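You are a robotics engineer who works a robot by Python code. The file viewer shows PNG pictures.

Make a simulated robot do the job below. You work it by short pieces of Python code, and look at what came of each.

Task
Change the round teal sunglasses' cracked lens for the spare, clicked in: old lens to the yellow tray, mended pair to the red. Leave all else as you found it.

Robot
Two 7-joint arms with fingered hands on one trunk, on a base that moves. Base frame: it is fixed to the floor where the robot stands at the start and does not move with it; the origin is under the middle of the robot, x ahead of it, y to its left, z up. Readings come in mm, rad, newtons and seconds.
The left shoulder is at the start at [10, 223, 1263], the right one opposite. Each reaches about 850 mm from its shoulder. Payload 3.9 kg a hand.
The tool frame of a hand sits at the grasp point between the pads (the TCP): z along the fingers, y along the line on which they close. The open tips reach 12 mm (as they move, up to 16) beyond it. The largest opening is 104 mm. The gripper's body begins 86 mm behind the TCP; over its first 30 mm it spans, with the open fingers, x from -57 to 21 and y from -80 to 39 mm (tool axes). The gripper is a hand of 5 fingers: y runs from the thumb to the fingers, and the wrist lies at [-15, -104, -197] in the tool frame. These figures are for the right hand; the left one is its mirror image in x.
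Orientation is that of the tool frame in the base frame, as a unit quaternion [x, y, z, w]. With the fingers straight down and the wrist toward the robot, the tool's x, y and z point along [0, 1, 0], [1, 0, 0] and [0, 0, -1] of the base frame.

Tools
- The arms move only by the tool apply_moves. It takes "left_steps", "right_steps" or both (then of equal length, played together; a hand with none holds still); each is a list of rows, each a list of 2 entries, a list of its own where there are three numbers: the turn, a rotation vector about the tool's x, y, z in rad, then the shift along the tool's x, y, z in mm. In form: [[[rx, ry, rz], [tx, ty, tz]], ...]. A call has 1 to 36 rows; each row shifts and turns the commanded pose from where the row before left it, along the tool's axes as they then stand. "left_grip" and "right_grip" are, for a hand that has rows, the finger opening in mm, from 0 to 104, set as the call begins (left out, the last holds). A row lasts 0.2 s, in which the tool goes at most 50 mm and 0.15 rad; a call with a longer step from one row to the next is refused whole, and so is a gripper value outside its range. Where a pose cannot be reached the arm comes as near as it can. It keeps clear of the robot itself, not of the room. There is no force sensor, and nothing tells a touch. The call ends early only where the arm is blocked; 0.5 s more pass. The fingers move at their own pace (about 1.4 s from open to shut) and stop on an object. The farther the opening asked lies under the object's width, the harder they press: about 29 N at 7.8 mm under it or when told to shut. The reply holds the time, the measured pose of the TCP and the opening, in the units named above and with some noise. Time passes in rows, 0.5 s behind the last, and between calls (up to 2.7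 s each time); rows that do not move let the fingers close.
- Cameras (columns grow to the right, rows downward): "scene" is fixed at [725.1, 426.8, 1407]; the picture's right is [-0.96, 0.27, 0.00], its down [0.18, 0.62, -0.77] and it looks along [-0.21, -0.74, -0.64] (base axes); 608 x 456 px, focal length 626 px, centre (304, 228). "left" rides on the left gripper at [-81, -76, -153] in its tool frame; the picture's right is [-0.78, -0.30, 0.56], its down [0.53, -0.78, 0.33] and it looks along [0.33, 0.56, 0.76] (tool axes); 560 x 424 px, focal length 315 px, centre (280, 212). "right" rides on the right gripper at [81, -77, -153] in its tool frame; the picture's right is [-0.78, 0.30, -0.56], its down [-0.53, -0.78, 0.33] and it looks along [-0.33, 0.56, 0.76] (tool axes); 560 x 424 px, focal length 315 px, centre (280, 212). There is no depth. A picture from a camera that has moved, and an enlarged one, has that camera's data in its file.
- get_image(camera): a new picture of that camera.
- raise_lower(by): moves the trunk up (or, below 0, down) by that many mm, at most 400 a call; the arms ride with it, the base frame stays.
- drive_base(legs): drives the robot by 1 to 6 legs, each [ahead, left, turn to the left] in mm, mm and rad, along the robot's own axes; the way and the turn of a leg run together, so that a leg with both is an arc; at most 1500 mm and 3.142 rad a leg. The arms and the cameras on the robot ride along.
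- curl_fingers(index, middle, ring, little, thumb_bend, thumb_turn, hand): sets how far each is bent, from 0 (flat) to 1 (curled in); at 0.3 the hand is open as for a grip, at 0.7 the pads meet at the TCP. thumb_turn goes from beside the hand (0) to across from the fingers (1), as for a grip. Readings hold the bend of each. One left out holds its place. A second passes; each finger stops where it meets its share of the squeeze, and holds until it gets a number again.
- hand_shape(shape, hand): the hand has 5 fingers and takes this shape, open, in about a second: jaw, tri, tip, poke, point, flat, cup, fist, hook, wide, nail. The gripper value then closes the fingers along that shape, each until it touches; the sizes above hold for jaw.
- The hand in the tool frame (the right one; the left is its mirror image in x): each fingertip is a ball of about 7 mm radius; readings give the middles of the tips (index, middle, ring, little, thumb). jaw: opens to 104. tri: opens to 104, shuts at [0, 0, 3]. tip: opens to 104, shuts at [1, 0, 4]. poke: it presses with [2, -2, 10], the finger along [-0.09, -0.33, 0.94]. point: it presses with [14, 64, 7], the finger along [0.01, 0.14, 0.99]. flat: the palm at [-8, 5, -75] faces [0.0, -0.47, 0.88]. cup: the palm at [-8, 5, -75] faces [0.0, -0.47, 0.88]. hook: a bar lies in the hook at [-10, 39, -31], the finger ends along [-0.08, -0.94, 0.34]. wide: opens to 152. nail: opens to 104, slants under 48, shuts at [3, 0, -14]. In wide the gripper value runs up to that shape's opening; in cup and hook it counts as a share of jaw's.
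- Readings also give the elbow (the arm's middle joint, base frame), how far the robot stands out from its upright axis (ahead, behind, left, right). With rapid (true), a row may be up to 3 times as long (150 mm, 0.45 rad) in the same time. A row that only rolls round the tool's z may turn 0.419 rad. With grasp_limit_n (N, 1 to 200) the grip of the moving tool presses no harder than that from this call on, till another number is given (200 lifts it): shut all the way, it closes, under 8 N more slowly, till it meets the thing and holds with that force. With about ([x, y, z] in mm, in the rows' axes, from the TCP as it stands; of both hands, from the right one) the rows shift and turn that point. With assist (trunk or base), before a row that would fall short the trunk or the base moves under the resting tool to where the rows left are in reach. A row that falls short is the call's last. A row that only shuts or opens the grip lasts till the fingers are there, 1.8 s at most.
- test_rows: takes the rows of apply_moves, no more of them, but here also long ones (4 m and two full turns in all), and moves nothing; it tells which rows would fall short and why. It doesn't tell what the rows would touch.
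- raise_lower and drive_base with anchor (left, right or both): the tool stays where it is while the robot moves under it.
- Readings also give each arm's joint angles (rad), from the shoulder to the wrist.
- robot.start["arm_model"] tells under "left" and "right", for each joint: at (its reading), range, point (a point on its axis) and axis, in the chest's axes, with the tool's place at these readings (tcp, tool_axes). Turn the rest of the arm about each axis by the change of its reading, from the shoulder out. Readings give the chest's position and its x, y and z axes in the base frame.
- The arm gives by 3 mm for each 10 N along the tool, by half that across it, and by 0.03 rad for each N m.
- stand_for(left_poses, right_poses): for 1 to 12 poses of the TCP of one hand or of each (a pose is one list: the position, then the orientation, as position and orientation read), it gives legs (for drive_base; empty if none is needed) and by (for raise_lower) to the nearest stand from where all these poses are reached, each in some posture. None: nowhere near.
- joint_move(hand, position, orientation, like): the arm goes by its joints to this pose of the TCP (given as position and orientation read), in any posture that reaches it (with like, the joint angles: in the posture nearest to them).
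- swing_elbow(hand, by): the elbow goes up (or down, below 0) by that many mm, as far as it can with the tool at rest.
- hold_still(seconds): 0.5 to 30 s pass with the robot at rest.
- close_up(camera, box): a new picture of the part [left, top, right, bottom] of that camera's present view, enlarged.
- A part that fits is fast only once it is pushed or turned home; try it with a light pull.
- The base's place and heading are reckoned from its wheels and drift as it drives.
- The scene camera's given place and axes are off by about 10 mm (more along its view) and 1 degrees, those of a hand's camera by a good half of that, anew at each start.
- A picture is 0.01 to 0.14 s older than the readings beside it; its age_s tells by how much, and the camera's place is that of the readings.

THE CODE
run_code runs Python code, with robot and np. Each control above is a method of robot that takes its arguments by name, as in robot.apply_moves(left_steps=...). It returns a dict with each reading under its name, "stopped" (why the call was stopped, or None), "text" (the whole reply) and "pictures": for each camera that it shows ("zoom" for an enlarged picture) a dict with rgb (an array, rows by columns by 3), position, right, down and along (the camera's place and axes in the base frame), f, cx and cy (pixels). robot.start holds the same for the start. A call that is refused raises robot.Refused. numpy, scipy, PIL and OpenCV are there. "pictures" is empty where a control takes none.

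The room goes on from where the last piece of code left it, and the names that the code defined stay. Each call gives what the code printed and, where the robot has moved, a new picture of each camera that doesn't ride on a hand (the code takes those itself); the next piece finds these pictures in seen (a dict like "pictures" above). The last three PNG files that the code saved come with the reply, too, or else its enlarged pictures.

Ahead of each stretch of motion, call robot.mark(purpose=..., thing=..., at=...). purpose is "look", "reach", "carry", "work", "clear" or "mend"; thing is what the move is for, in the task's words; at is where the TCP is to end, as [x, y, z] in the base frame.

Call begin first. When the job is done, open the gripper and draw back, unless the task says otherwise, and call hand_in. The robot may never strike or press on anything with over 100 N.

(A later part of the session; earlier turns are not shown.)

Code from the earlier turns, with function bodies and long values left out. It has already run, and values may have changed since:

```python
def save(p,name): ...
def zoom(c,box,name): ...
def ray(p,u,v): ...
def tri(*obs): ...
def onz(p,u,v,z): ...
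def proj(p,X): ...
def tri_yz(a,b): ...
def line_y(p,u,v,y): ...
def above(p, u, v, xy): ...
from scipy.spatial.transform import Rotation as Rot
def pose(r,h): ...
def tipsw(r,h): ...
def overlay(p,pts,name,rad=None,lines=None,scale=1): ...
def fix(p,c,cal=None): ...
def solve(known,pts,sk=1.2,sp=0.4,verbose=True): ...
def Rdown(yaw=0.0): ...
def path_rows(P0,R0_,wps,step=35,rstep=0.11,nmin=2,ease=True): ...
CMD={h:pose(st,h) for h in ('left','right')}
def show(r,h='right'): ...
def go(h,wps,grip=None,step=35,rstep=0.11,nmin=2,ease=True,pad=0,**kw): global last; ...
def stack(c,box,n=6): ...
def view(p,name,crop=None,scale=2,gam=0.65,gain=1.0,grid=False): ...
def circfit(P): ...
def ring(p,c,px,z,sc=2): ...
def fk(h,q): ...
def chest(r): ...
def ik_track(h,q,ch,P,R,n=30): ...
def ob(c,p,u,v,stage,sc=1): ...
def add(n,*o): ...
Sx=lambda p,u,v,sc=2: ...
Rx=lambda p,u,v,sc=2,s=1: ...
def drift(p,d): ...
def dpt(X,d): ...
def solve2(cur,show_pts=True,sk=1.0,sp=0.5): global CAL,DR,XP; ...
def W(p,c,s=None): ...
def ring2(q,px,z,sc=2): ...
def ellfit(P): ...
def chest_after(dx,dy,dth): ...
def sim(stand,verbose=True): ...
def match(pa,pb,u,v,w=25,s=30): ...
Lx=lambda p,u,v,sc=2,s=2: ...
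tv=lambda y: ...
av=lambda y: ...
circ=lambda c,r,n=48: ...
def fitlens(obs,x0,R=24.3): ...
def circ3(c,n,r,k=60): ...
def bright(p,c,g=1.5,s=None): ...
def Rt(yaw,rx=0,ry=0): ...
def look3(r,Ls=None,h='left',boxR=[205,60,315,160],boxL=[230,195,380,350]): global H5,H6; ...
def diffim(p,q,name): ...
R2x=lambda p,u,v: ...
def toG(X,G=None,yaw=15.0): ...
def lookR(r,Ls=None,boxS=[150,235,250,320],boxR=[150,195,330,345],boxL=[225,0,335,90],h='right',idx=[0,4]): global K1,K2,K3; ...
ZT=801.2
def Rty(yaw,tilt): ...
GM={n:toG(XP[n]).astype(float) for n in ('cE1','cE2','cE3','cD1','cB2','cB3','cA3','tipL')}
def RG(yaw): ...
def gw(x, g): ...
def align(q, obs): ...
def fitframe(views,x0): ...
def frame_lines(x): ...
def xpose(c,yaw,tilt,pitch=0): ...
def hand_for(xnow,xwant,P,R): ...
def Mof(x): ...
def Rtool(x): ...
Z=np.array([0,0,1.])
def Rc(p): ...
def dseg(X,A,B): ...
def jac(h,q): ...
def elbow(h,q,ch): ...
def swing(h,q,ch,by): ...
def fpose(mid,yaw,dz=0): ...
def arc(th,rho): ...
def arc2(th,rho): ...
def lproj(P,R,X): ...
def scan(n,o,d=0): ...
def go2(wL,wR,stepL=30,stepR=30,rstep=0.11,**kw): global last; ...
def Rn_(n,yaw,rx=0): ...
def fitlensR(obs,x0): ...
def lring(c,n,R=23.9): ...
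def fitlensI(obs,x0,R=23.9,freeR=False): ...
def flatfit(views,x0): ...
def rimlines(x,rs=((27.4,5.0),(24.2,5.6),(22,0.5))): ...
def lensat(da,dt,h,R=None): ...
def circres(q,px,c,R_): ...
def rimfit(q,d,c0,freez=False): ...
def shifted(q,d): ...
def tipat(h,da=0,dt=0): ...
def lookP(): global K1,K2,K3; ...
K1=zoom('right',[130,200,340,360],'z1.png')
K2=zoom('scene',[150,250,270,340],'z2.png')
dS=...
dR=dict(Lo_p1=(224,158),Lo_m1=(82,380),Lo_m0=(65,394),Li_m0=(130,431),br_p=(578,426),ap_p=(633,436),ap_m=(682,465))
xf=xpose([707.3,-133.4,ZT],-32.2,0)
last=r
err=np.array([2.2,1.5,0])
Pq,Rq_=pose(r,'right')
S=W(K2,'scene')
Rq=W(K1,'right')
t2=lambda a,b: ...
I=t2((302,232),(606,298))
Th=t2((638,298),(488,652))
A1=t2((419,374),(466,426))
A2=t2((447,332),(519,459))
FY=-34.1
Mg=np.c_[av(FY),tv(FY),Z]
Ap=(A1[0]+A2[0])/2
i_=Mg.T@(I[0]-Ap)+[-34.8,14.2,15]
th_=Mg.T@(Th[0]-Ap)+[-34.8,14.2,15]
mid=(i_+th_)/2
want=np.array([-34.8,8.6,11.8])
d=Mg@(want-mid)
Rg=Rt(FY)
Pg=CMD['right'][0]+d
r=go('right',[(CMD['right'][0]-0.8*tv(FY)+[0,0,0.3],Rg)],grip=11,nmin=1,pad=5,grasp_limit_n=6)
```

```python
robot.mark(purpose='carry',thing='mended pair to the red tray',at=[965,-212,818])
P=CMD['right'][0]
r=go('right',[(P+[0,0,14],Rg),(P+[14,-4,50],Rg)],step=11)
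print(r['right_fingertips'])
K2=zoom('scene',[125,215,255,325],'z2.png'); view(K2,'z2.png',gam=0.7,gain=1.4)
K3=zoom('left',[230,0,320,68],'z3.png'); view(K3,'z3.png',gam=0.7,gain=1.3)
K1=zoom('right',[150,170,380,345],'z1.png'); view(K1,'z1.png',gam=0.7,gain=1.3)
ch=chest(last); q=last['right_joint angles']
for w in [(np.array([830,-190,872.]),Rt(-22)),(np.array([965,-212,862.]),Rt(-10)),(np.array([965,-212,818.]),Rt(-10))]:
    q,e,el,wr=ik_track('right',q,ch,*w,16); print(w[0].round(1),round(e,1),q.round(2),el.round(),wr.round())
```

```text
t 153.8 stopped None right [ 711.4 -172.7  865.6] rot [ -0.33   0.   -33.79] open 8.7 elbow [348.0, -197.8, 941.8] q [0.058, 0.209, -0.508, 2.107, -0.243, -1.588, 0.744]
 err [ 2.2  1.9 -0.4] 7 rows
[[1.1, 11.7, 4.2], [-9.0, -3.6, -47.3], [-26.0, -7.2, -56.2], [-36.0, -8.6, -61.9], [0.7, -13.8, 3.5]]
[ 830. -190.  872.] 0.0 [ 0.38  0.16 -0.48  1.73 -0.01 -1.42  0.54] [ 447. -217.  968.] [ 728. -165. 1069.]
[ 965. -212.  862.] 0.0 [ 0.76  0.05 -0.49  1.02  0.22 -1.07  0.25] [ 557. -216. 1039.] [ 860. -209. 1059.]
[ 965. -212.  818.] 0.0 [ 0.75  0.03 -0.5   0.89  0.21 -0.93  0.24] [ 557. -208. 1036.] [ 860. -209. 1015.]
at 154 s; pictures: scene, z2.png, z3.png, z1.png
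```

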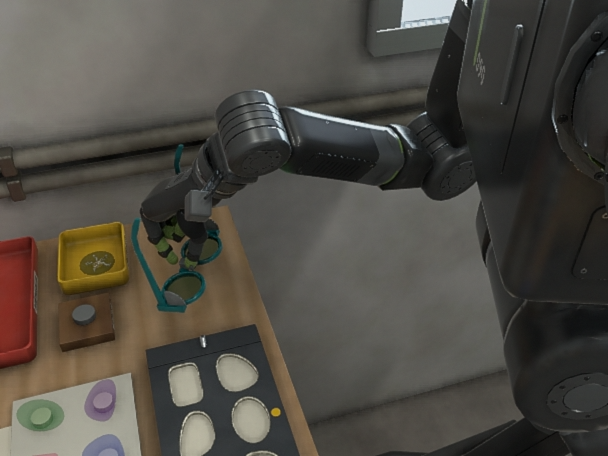

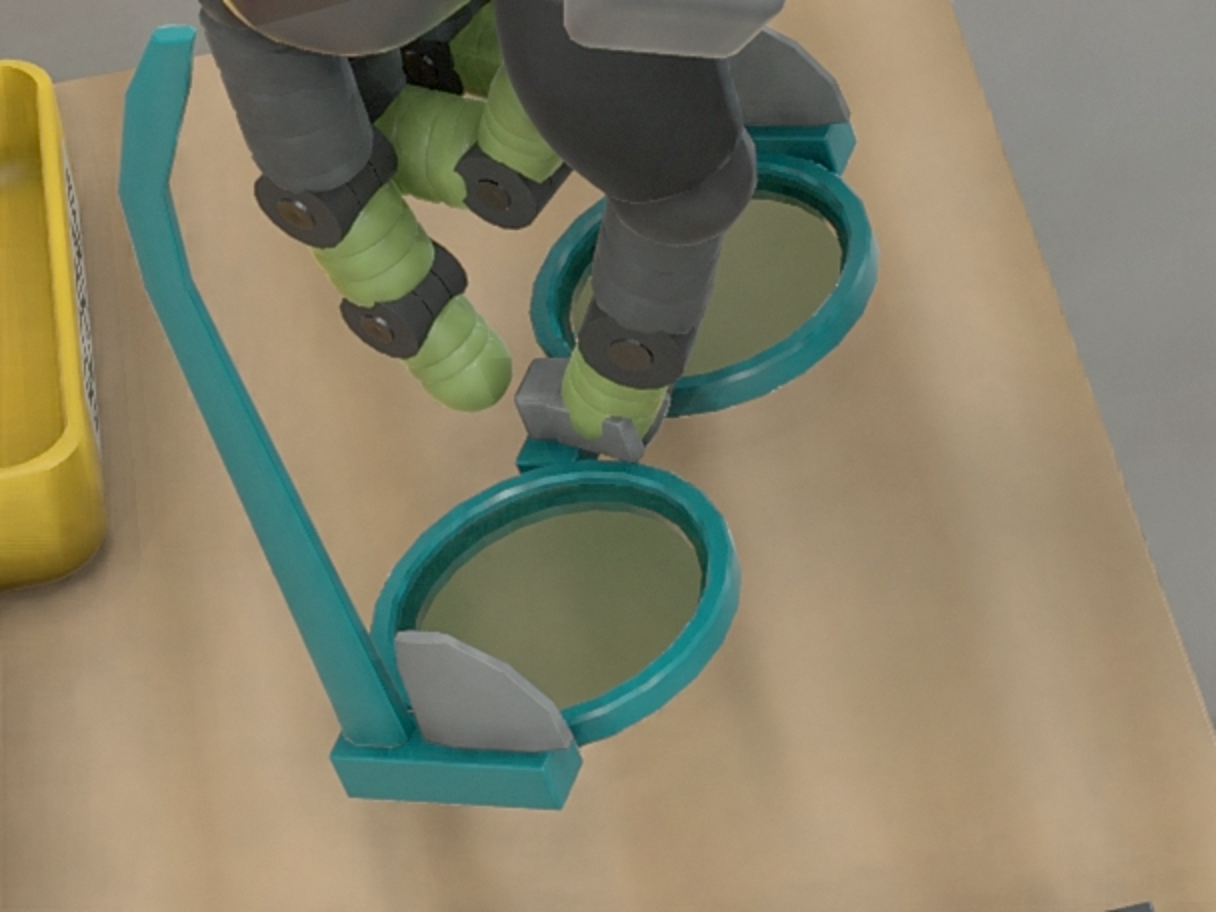

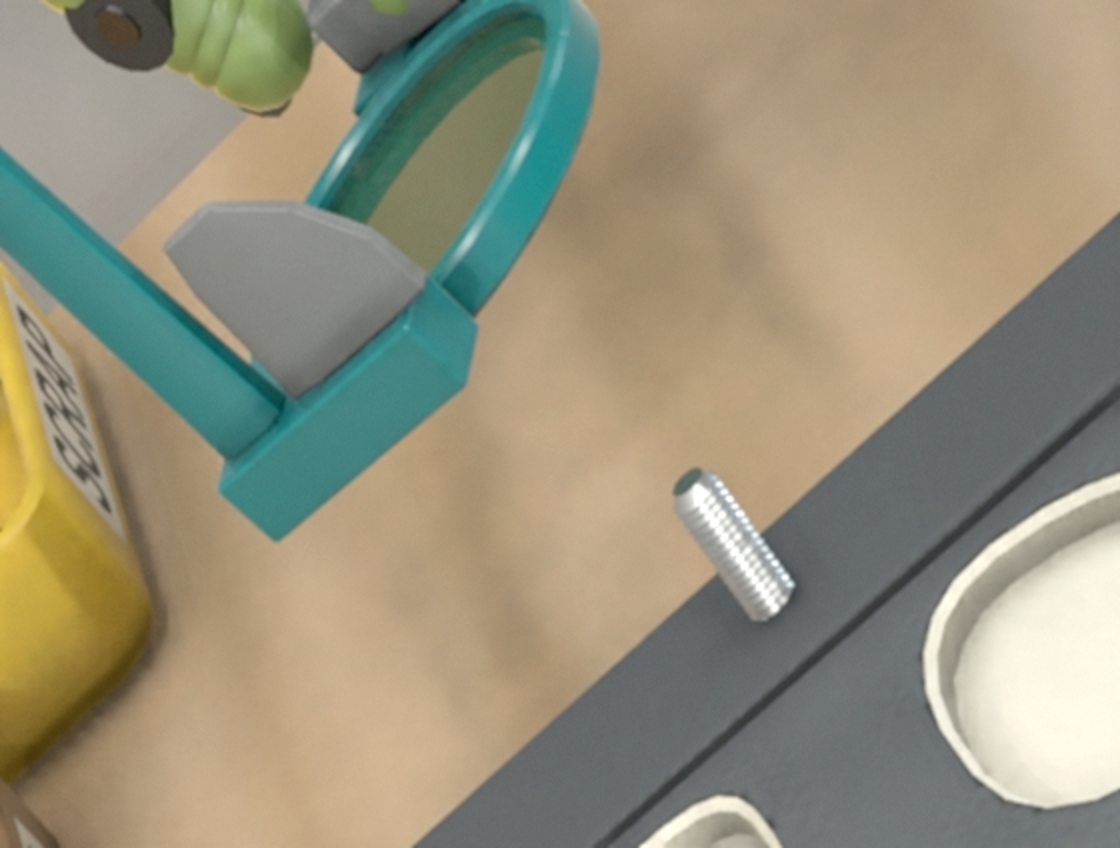

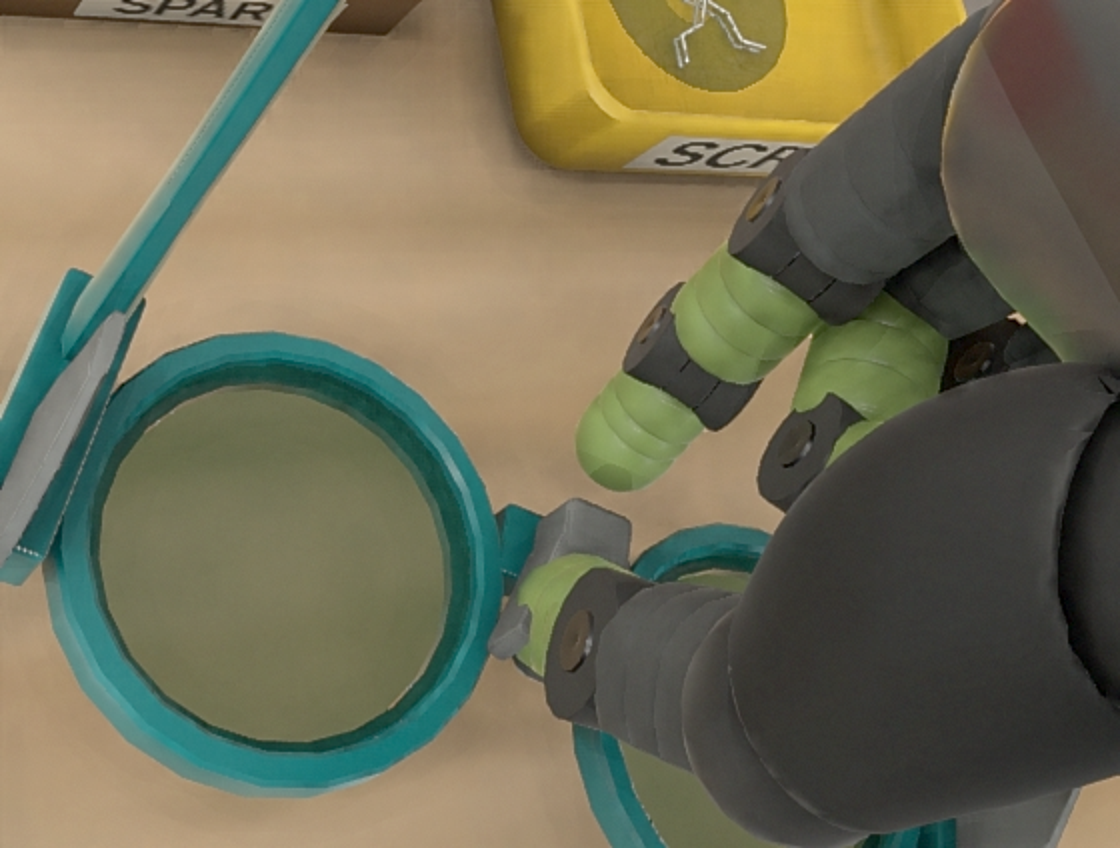

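```python
S=W(K2,'scene'); Lq=W(K3,'left'); Rq=W(K1,'right')
dS=dict(Lo_p1=(331,757),Lo_p0=(349,796),Lo_m1=(543,770),Lo_m0=(561,809),Li_m0=(582,762),Ri_m1=(829,133),ap_p=(515,398),ap_m=(530,361),br_p=(517,463),tipL=(174,35))
dL=dict(Lo_p1=(220,488),Lo_p0=(278,541),Lo_m1=(410,330),Lo_m0=(467,383),Li_m0=(477,320))
dR=dict(Lo_p1=(74,268),br_p=(510,505),ap_p=(577,497),ap_m=(630,521))
xh=fitframe([(S,dS),(Lq,dL),(Rq,dR)],xpose([720,-140,851],-28,0,-8))
Ph,Rh=pose(r,'right'); print('tips in frame',((tipsw(r,'right')[[0,4]]-xh[:3])@Mof(xh)).round(1))
Kb=zoom('scene',[125,215,255,325],'z2.png'); view(Kb,'z2.png',gam=0.7,gain=1.4)
Kc=zoom('right',[235,245,315,325],'z1.png'); view(Kc,'z1.png',gam=0.7,gain=1.4)
```

```text
centre [ 714.6 -135.2  847.4] yaw -28.8 a rises -4.2 t rises -8.9 res [-0.1 -0.6  0.3 -0.4 -0.2 -0.5 -0.1 -0.2 -0.2  0.   0.3  0.5  0.5 -0.
  1.  -0.   0.4 -0.5 -0.1  0.3  0.6 -0.2  0.7 -0.4  0.  -0.4  0.3 -0.1
  0.5  0.8 -0.2 -1.2  0.1 -1.4 -0.5 -1.3 -0.6 -1.5]
tips in frame [[-35.6  24.6  15.4]
 [-33.5  -0.7  12.3]]
at 154 s; pictures: z2.png, z1.png
```

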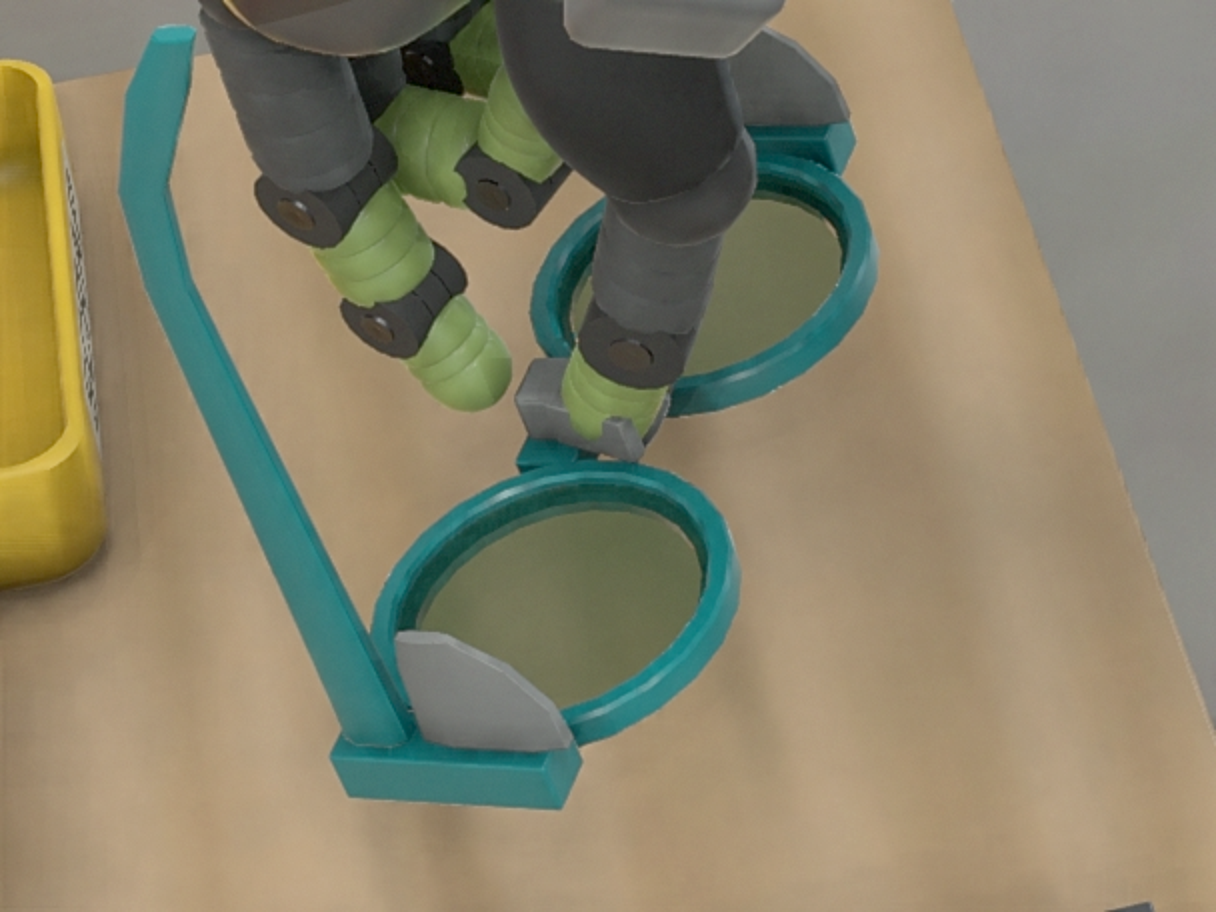

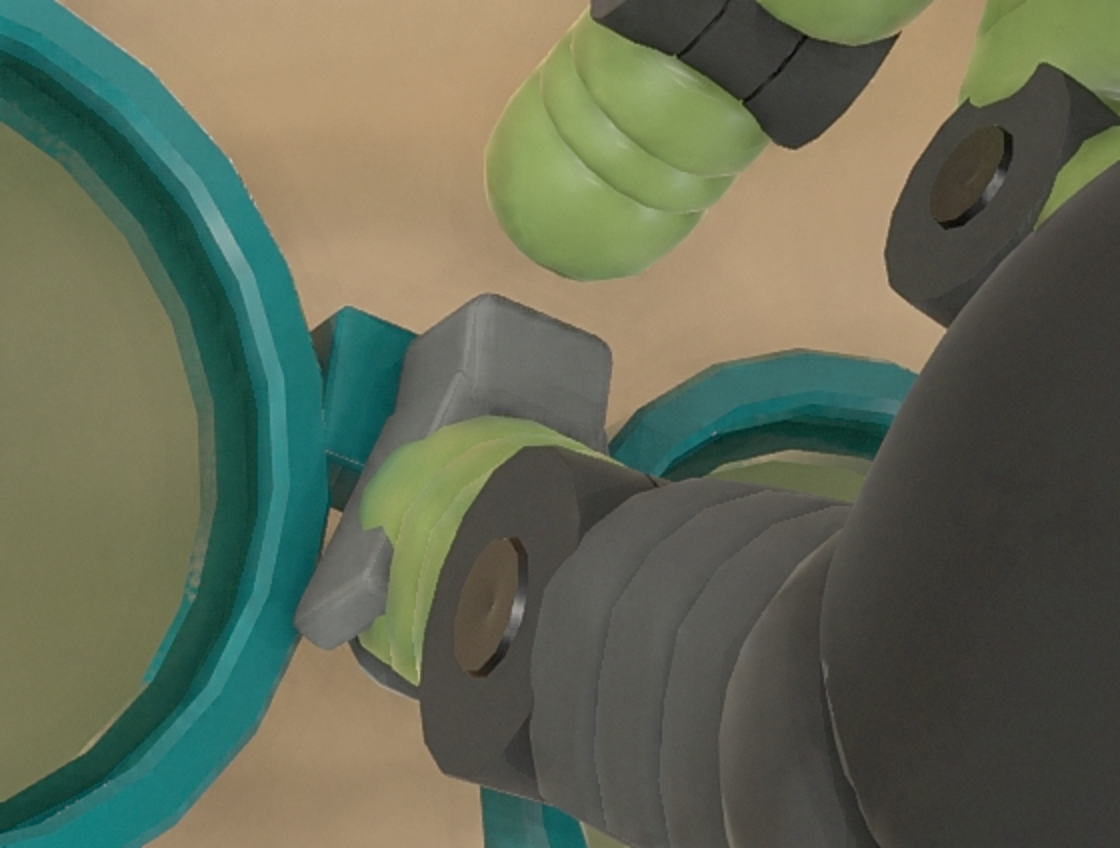

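```python
r=go('right',[CMD['right']],grip=5,nmin=1,pad=2,grasp_limit_n=3)
print(r['right_fingertips'])
K2=zoom('scene',[125,215,255,325],'z2.png'); view(K2,'z2.png',gam=0.7,gain=1.4)
K3=zoom('left',[230,0,320,68],'z3.png'); view(K3,'z3.png',gam=0.7,gain=1.3)
K1=zoom('right',[150,170,380,345],'z1.png'); view(K1,'z1.png',gam=0.7,gain=1.3)
```

```text
t 155.0 stopped None right [ 711.3 -172.7  865.5] rot [ -0.33   0.   -33.79] open 5.8 elbow [348.0, -197.8, 941.8] q [0.058, 0.209, -0.508, 2.107, -0.244, -1.588, 0.744]
 err [ 2.1  1.9 -0.5] 3 rows
[[1.1, 10.3, 4.1], [-9.3, -4.3, -47.3], [-24.9, -6.5, -54.2], [-36.7, -7.7, -61.6], [0.2, -11.0, 3.4]]
at 155 s; pictures: scene, z2.png, z3.png, z1.png
```

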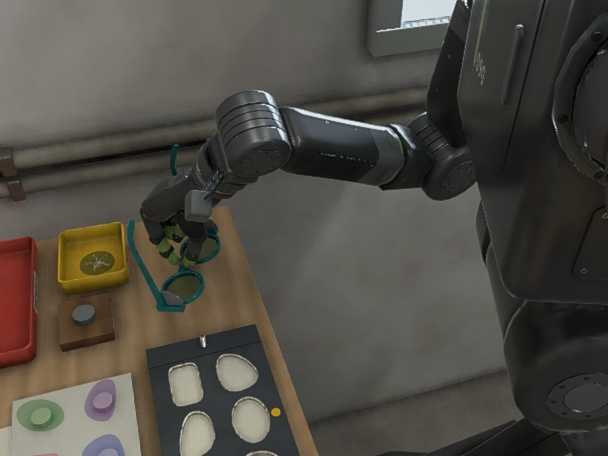

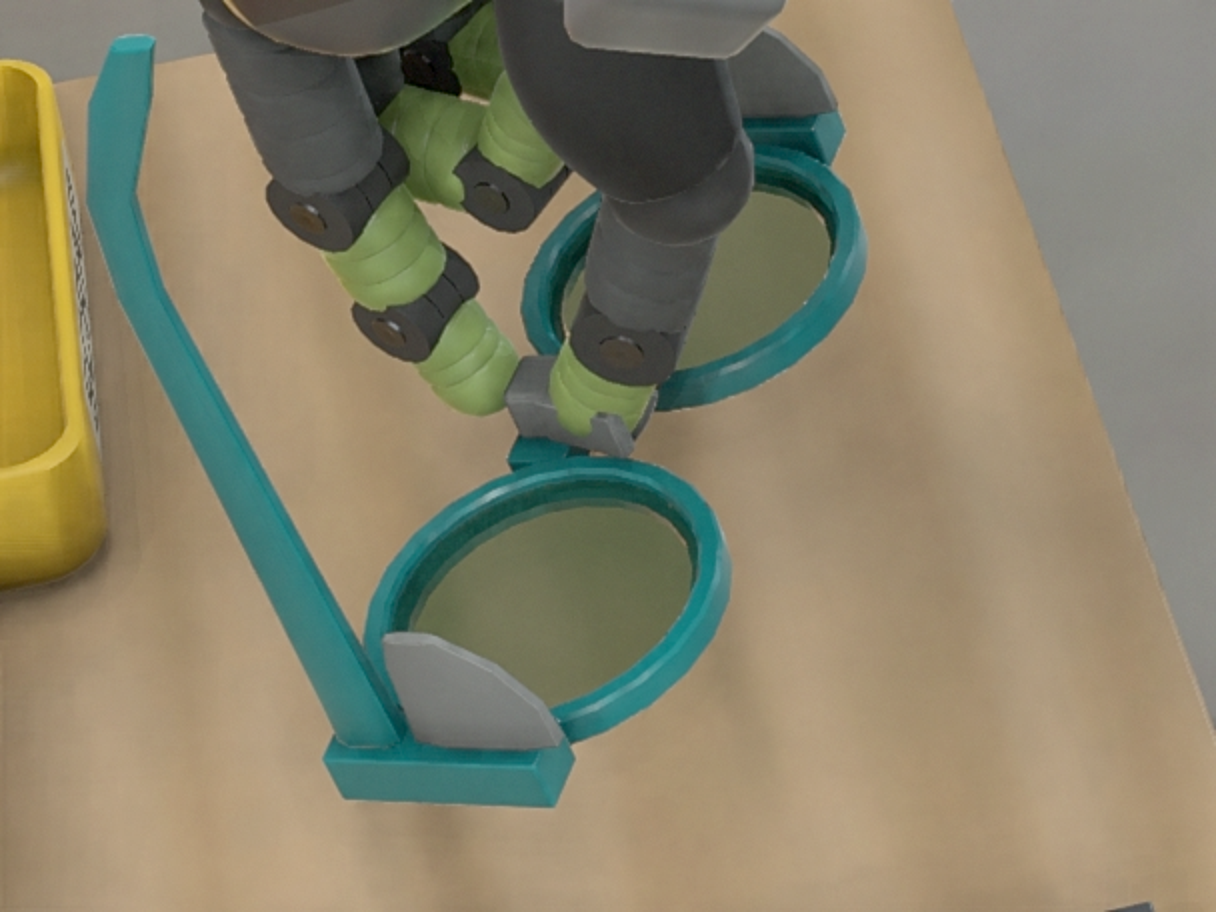

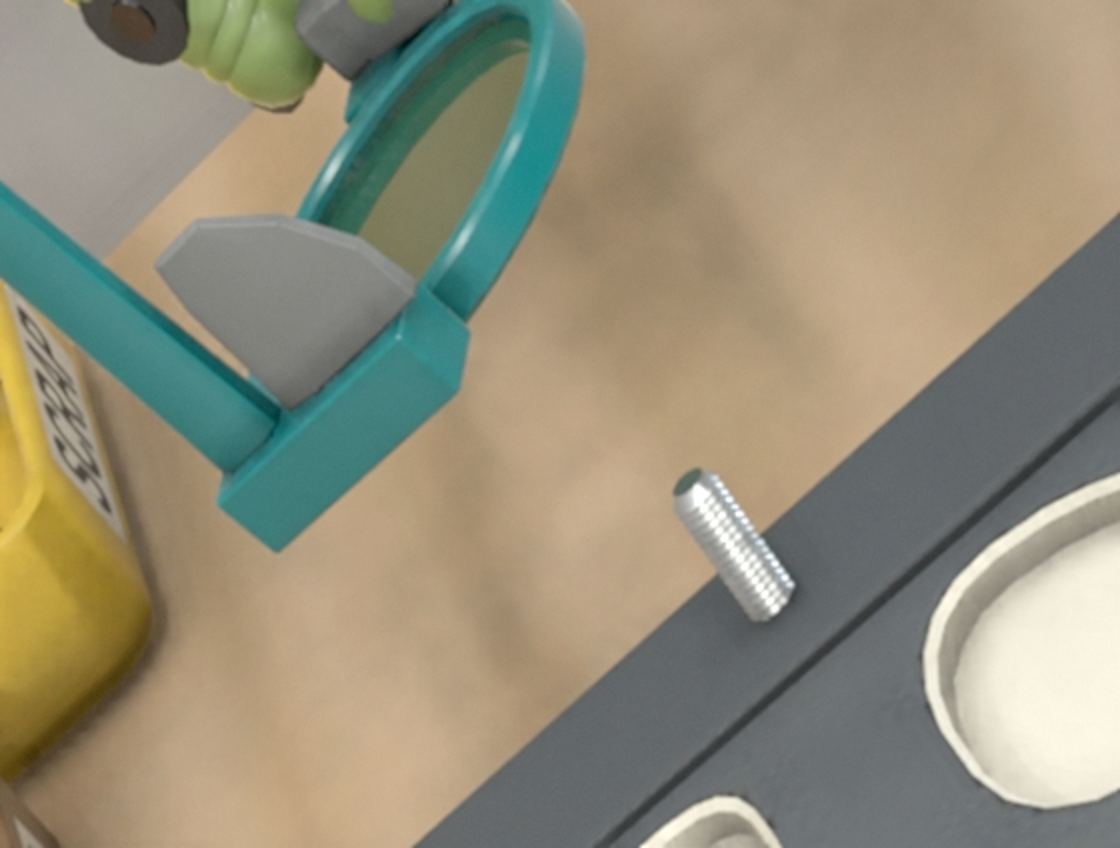

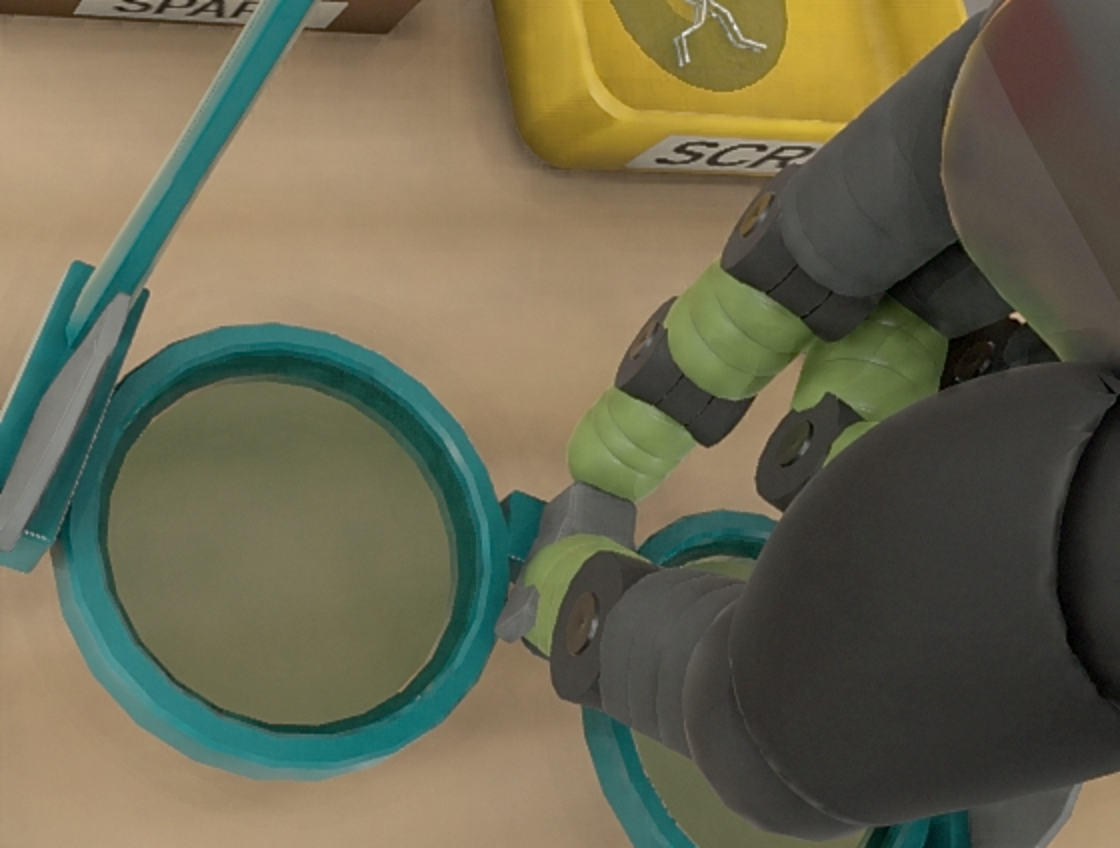

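```python
S=W(K2,'scene'); Lq=W(K3,'left'); Rq=W(K1,'right')
dS=dict(Lo_p1=(324,759),Lo_p0=(346,798),Lo_m1=(535,768),Lo_m0=(554,807),Li_m0=(576,758),Ri_m1=(815,122),ap_p=(505,398),ap_m=(521,358),br_p=(508,461),tipL=(134,44))
dL=dict(Lo_p1=(219,505),Lo_p0=(277,552),Lo_m1=(401,337),Lo_m0=(462,386),Li_m0=(470,327))
dR=dict(Lo_p1=(77,260),br_p=(515,491),ap_p=(580,480),ap_m=(634,505))
xh=fitframe([(S,dS),(Lq,dL),(Rq,dR)],xh); Ph,Rh=pose(r,'right')
def fpose(mid,yaw,z):
    c=np.array([mid[0],mid[1],z])+34.7*av(yaw)
    return hand_for(xh,xpose(c,yaw,0),Ph,Rh)
wps=[fpose((745,-176),-22,858),fpose((850,-200),-8,860),fpose((948,-212),0,852)]
ch=chest(last); q=last['right_joint angles']
for w in wps+[fpose((945,-212),0,804)]:
    q,e,el,wr=ik_track('right',q,ch,*w,16); print(w[0].round(1),round(e,1),q.round(2),el.round(),wr.round())
rows=path_rows(*CMD['right'],wps,22,0.06,2,True); print(len(rows),robot.test_rows(right_steps=rows)['text'][:200])
```

```text
centre [ 715.6 -136.2  847.2] yaw -28.7 a rises -5.0 t rises -10.5 res [ 0.  -0.4  0.  -0.3 -0.3 -0.4 -0.1 -0.2 -0.4  0.2  0.3  0.8  0.3 -0.2
  0.6  0.2  0.4 -0.4 -0.2  0.4  0.6 -0.8  0.9 -0.6  0.2 -0.5  0.2  0.1
  0.5  0.4 -0.  -1.  -0.  -1.  -0.4 -0.9 -0.5 -1.3]
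[ 754.1 -180.8  875.4] 0.0 [ 0.05  0.28 -0.48  2.08 -0.18 -1.3   0.75] [ 340. -217.  947.] [ 617. -147. 1049.]
[ 860.  -202.5  877.4] 0.0 [ 0.37  0.29 -0.5   1.7   0.17 -1.1   0.5 ] [ 430. -254.  976.] [ 719. -203. 1051.]
[ 958.2 -213.1  869.4] 0.0 [ 0.67  0.2  -0.56  1.2   0.4  -0.88  0.25] [ 517. -251. 1020.] [ 818. -233. 1043.]
[ 955.2 -213.1  821.4] 0.0 [ 0.64  0.17 -0.57  1.08  0.4  -0.75  0.22] [ 513. -242. 1013.] [ 815. -233.  995.]
17 every row is in reach
right fingertips at the last pose, as now bent (base frame): [[971.0, -211.0, 868.0], [947.0, -223.0, 914.0], [941.0, -240.0, 920.0], [938.0, -251.0, 926.0], [950.0, -210.0, 865.
at 155 s; pictures: scene
```

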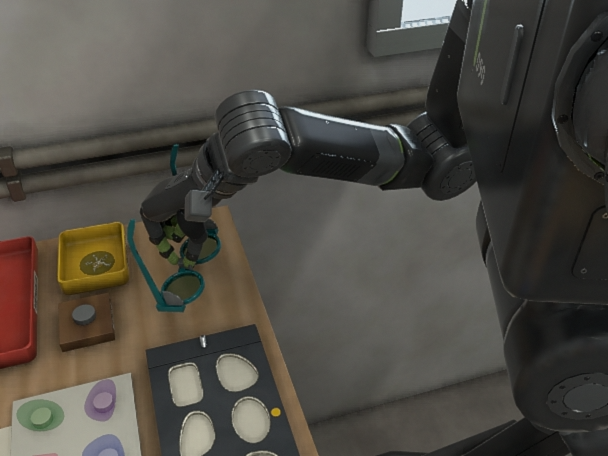

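```python
robot.mark(purpose='carry',thing='mended pair to the red tray',at=[955,-213,821])
r=go('right',wps[:2],step=20,rstep=0.06)
if r['stopped'] is None and r['right_elbow'][1]>-280:
    r=go('right',wps[2:],step=20,rstep=0.06)
print(r['right_fingertips'])
K2=zoom('scene',[0,200,130,370],'z2.png'); view(K2,'z2.png',gam=0.7,gain=1.4)
K1=zoom('right',[60,90,420,370],'z1.png'); view(K1,'z1.png',gam=0.7,gain=1.3)
K3=zoom('left',[110,40,230,130],'z3.png'); view(K3,'z3.png',gam=0.7,gain=1.3)
```

```text
t 158.2 stopped None right [ 864.1 -200.7  877.9] rot [  4.23 -10.73 -13.5 ] open 4.1 elbow [429.5, -252.6, 975.6] q [0.384, 0.281, -0.506, 1.691, 0.159, -1.103, 0.499]
 err [4.1 1.8 0.5] 12 rows
t 160.5 stopped None right [ 961.7 -211.7  869.2] rot [  4.71 -10.56  -5.6 ] open 7.1 elbow [515.3, -249.7, 1016.1] q [0.667, 0.183, -0.555, 1.199, 0.375, -0.881, 0.25]
 err [ 3.5  1.4 -0.2] 7 rows
[[1.5, 9.0, 4.1], [-8.6, -3.1, -53.6], [-24.7, -6.2, -59.6], [-35.8, -6.8, -65.9], [0.4, -10.4, 3.5]]
at 161 s; pictures: scene, z2.png, z1.png, z3.png
```

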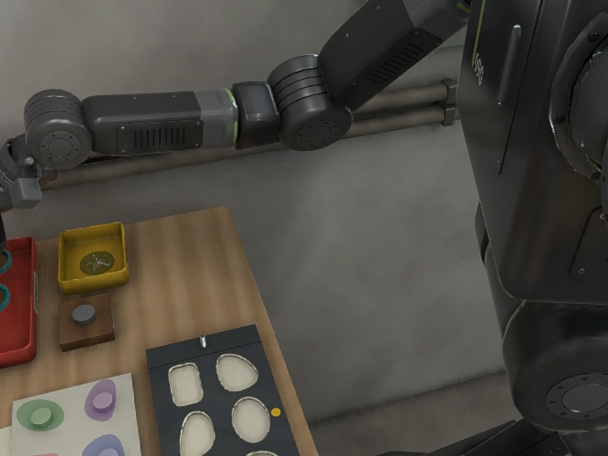

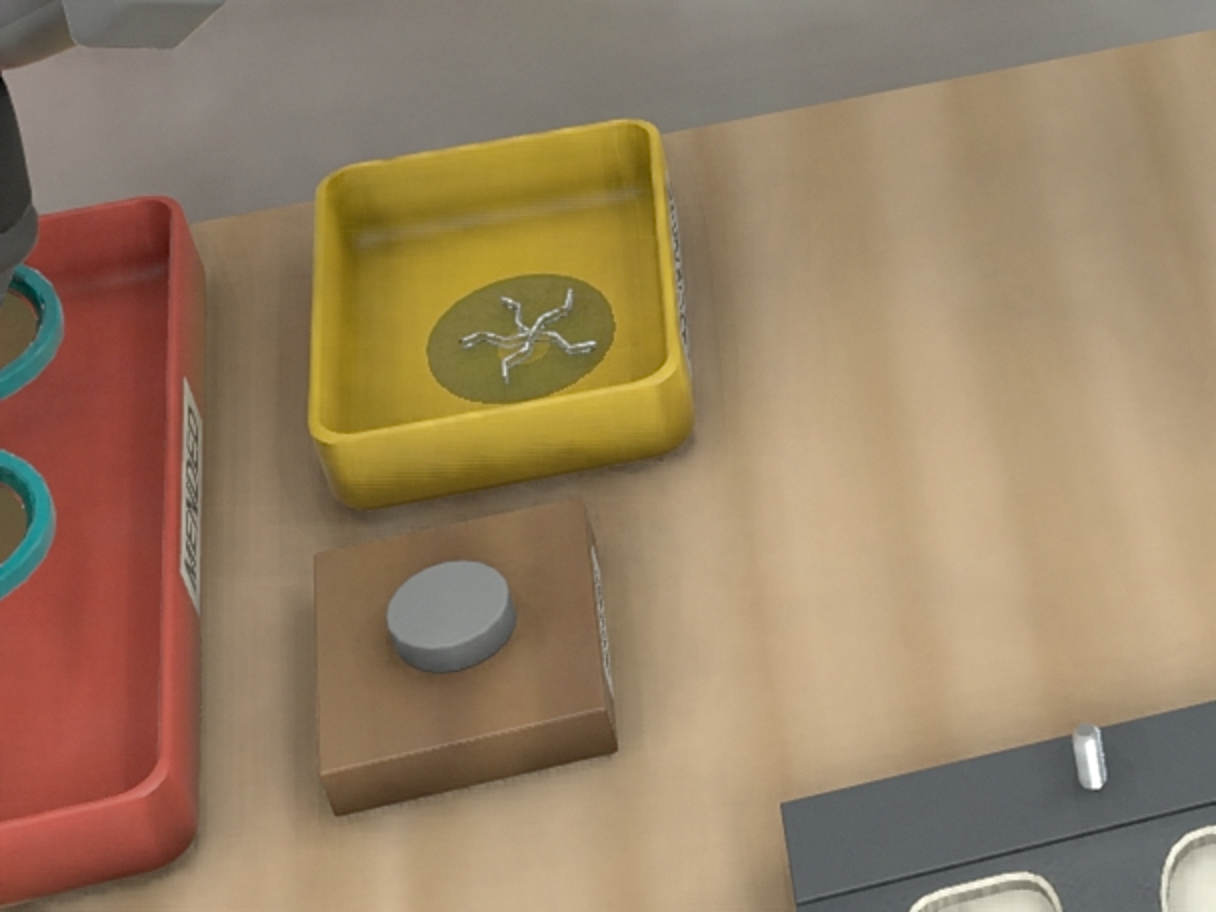

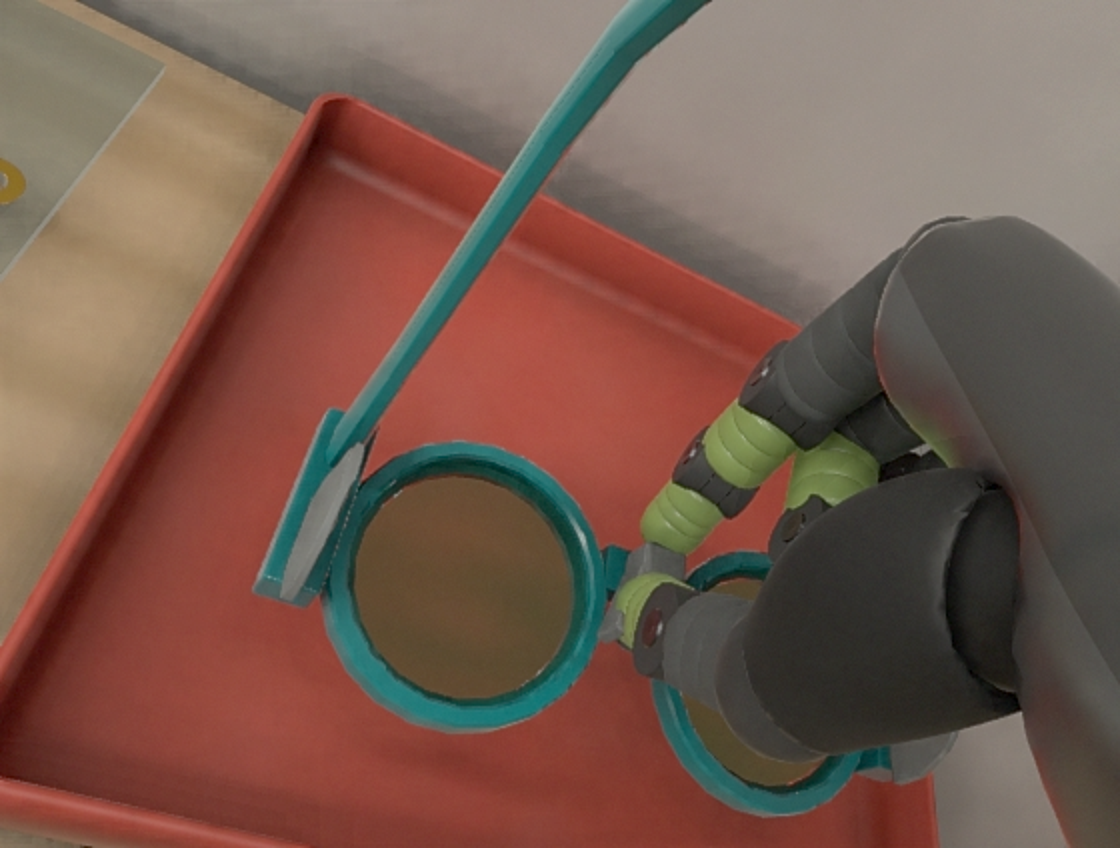

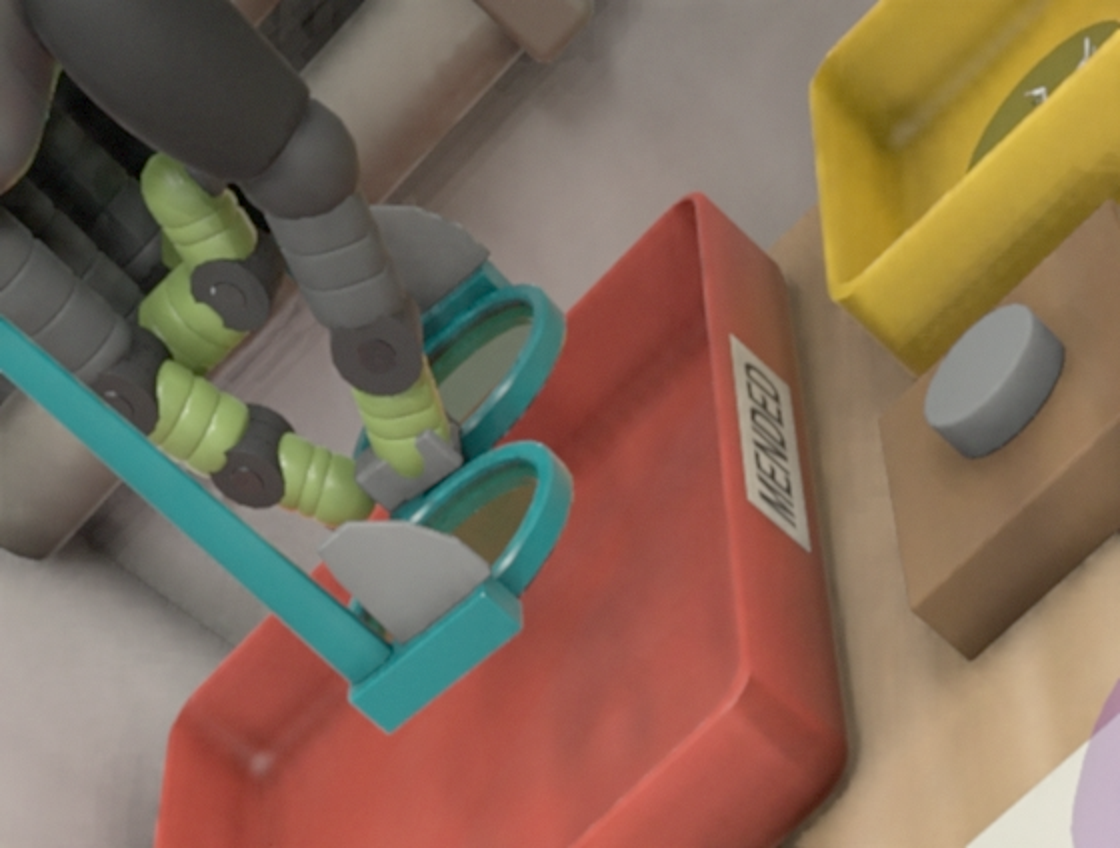

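```python
S=W(K2,'scene'); Lq=W(K3,'left'); Rq=W(K1,'right')
dR=dict(Lo_p1=(329,408),Lo_m1=(262,575),Lo_m0=(253,592),Li_m0=(303,606),br_p=(610,546),ap_p=(648,542),ap_m=(686,558))
dL=dict(Lo_p1=(349,698),Lo_p0=(390,732),Lo_m1=(486,594),Lo_m0=(521,628),Li_m0=(521,600),ap_p=(356,480),Ri_m1=(492,283))
Pn,Rn=pose(r,'right'); D=Rn@Rh.T
xp=np.r_[Pn+D@(xh[:3]-Ph),(Rot.from_matrix(D)*Rot.from_rotvec(xh[3:])).as_rotvec()]
M=Mof(xp); print('pred',xp[:3].round(1),np.degrees([np.arctan2(M[1,1],M[0,1]),np.arcsin(M[2,0]),np.arcsin(M[2,1])]).round(1))
xn=fitframe([(Rq,dR),(Lq,dL)],xp)
print('floor corner',tri((Rq,330/2,160/2),(Lq,260/2,765/2)),'rim corner',tri((Rq,330/2,97/2),(Lq,178/2,718/2)))
print('near corners',tri((S,158/2,790/2),(Lq,745/2,680/2)),tri((S,172/2,203/2),(Lq,695/2,198/2)))
print('near wall inner rim (scene)',ring2(S,[(163,740),(166,480),(169,230)],829).round(1).tolist())
print('near wall inner rim (right)',ring2(Rq,[(10,778),(300,845)],829).round(1).tolist())
K4=zoom('left',[40,0,240,150],'z3.png'); overlay(bright(K4,'left',1.2),[gw(xn,GM['tipL']),gw(xn,GM['tipR']),gw(xp,GM['tipL'])],'z3.png',lines=frame_lines(xn),scale=2)
K5=zoom('right',[150,0,430,210],'z1.png'); overlay(bright(K5,'right',1.2),[gw(xn,GM['tipL']),gw(xp,GM['tipL'])],'z1.png',scale=2)
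```

```text
pred [ 951.6 -176.   851.5] [-0.1 -0.5  0.2]
centre [ 951.9 -177.2  851.9] yaw 2.4 a rises 0.8 t rises 6.5 res [ 0.5 -0.5  0.3 -0.2  0.  -0.5 -0.2 -0.4 -0.1 -0.8  0.1 -0.3 -0.9 -1.1
  0.5 -0.7  0.  -0.7  0.1 -0.7  0.6 -0.3  0.6  0.6  1.5  0.4  0.2 -1. ]
floor corner (array([ 992.7, -123.1,  880.6]), [12.8, 12.8]) rim corner (array([ 990.8, -119.4,  896.9]), [11.8, 11.8])
near corners (array([ 901.5, -107.1,  830.3]), [0.8, 0.8]) (array([ 910.1, -314.5,  829.3]), [0.4, 0.4])
near wall inner rim (scene) [[902.3, -122.4, 829.0], [905.9, -207.6, 829.0], [910.0, -303.9, 829.0]]
near wall inner rim (right) [[904.0, -120.7, 829.0], [905.1, -167.5, 829.0]]
at 161 s; pictures: z3.png, z1.png
```

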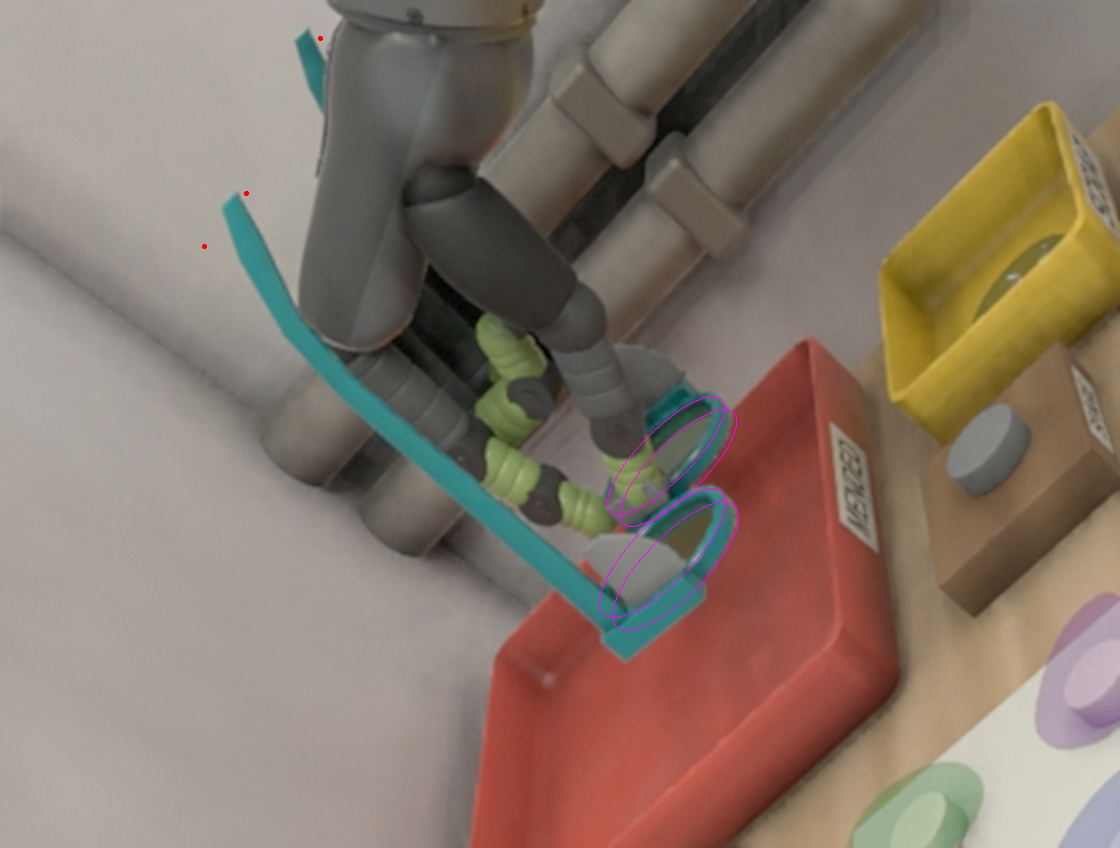

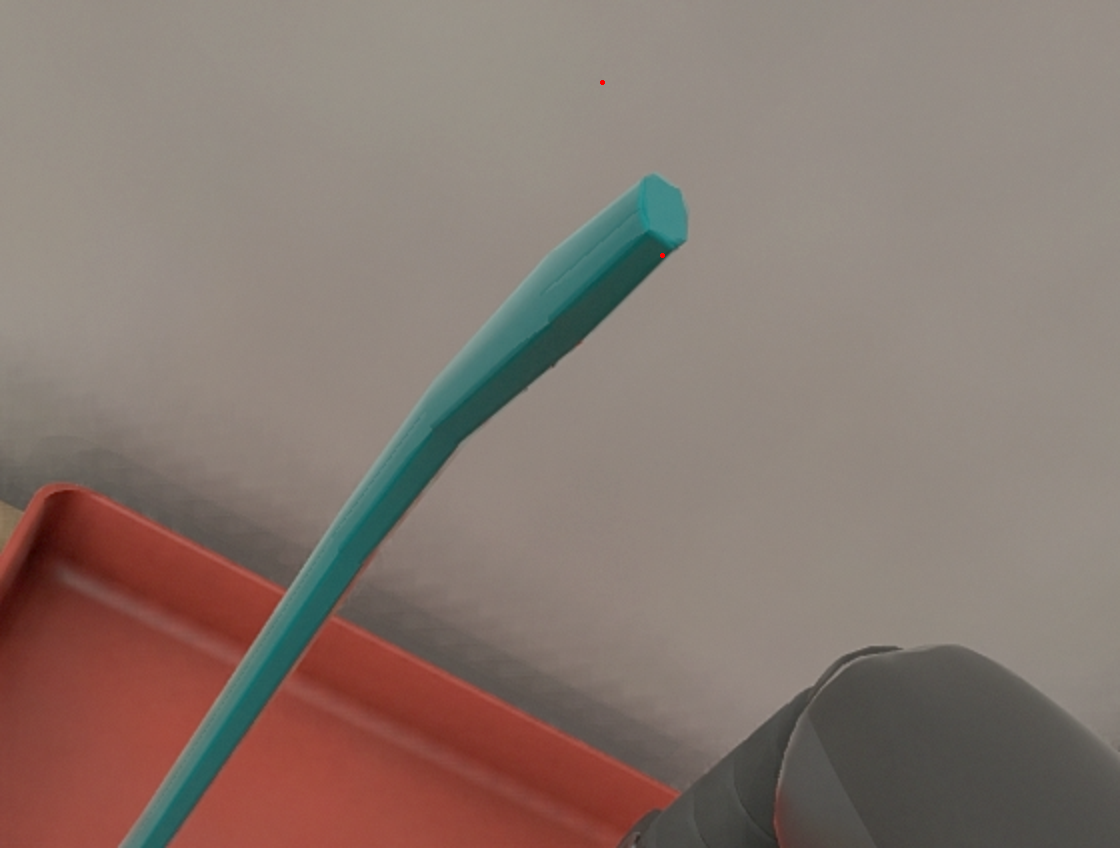

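```python
xn=fitframe([(Rq,dR),(Lq,dL),(W(K4,'left'),dict(tipL=(231,203),tipR=(302,36))),(W(K5,'right'),dict(tipL=(664,210)))],xn)
def fpose(mid,yaw,z):
    c=np.array([mid[0],mid[1],z])+34.7*av(yaw)
    return hand_for(xn,xpose(c,yaw,0),Pn,Rn)
err=Pn-CMD['right'][0]
w1=fpose((947,-211),2.4,832); w2=fpose((946,-211),2.4,805.5)
r=go('right',[(w1[0]-err,w1[1]),(w2[0]-err,w2[1])],step=9,rstep=0.04)
print(r['right_fingertips'])
Pq,Rq_=pose(r,'right'); D=Rq_@Rn.T
xp=np.r_[Pq+D@(xn[:3]-Pn),(Rot.from_matrix(D)*Rot.from_rotvec(xn[3:])).as_rotvec()]; print(xp[:3].round(1))
def lookT():
    global K1,K2,K3
    K2=zoom('scene',[0,240,110,350],'z2.png'); view(K2,'z2.png',gam=0.7,gain=1.5)
    K1=zoom('right',[150,190,390,380],'z1.png'); view(K1,'z1.png',gam=0.7,gain=1.4)
    K3=zoom('left',[110,45,230,135],'z3.png'); view(K3,'z3.png',gam=0.7,gain=1.3)
lookT()
```

```text
centre [ 951.5 -177.2  852.4] yaw 2.0 a rises 0.4 t rises 4.9 res [ 0.5 -0.5  0.2 -0.5 -0.1 -0.6 -0.2 -0.4  0.1 -0.4  0.2 -0.3 -0.8 -1.
  0.7 -0.5  0.4 -0.6 -0.5 -0.9  0.2 -0.7  0.2  0.1  1.4 -0.  -0.5 -2.8
  0.8  0.   2.   1.5 -0.6 -0.6]
t 162.6 stopped None right [ 955.8 -209.2  822.1] rot [ 3.57 -6.   -5.19] open 7.1 elbow [525.1, -237.2, 1020.0] q [0.679, 0.147, -0.581, 1.051, 0.38, -0.84, 0.209]
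 err [2.9 2.8 0.2] 7 rows
[[1.5, 9.0, 4.1], [-8.6, -3.1, -53.6], [-24.7, -6.2, -59.6], [-35.8, -6.8, -65.9], [0.4, -10.4, 3.5]]
[ 943.9 -175.1  805.6]
at 163 s; pictures: scene, z2.png, z1.png, z3.png
```

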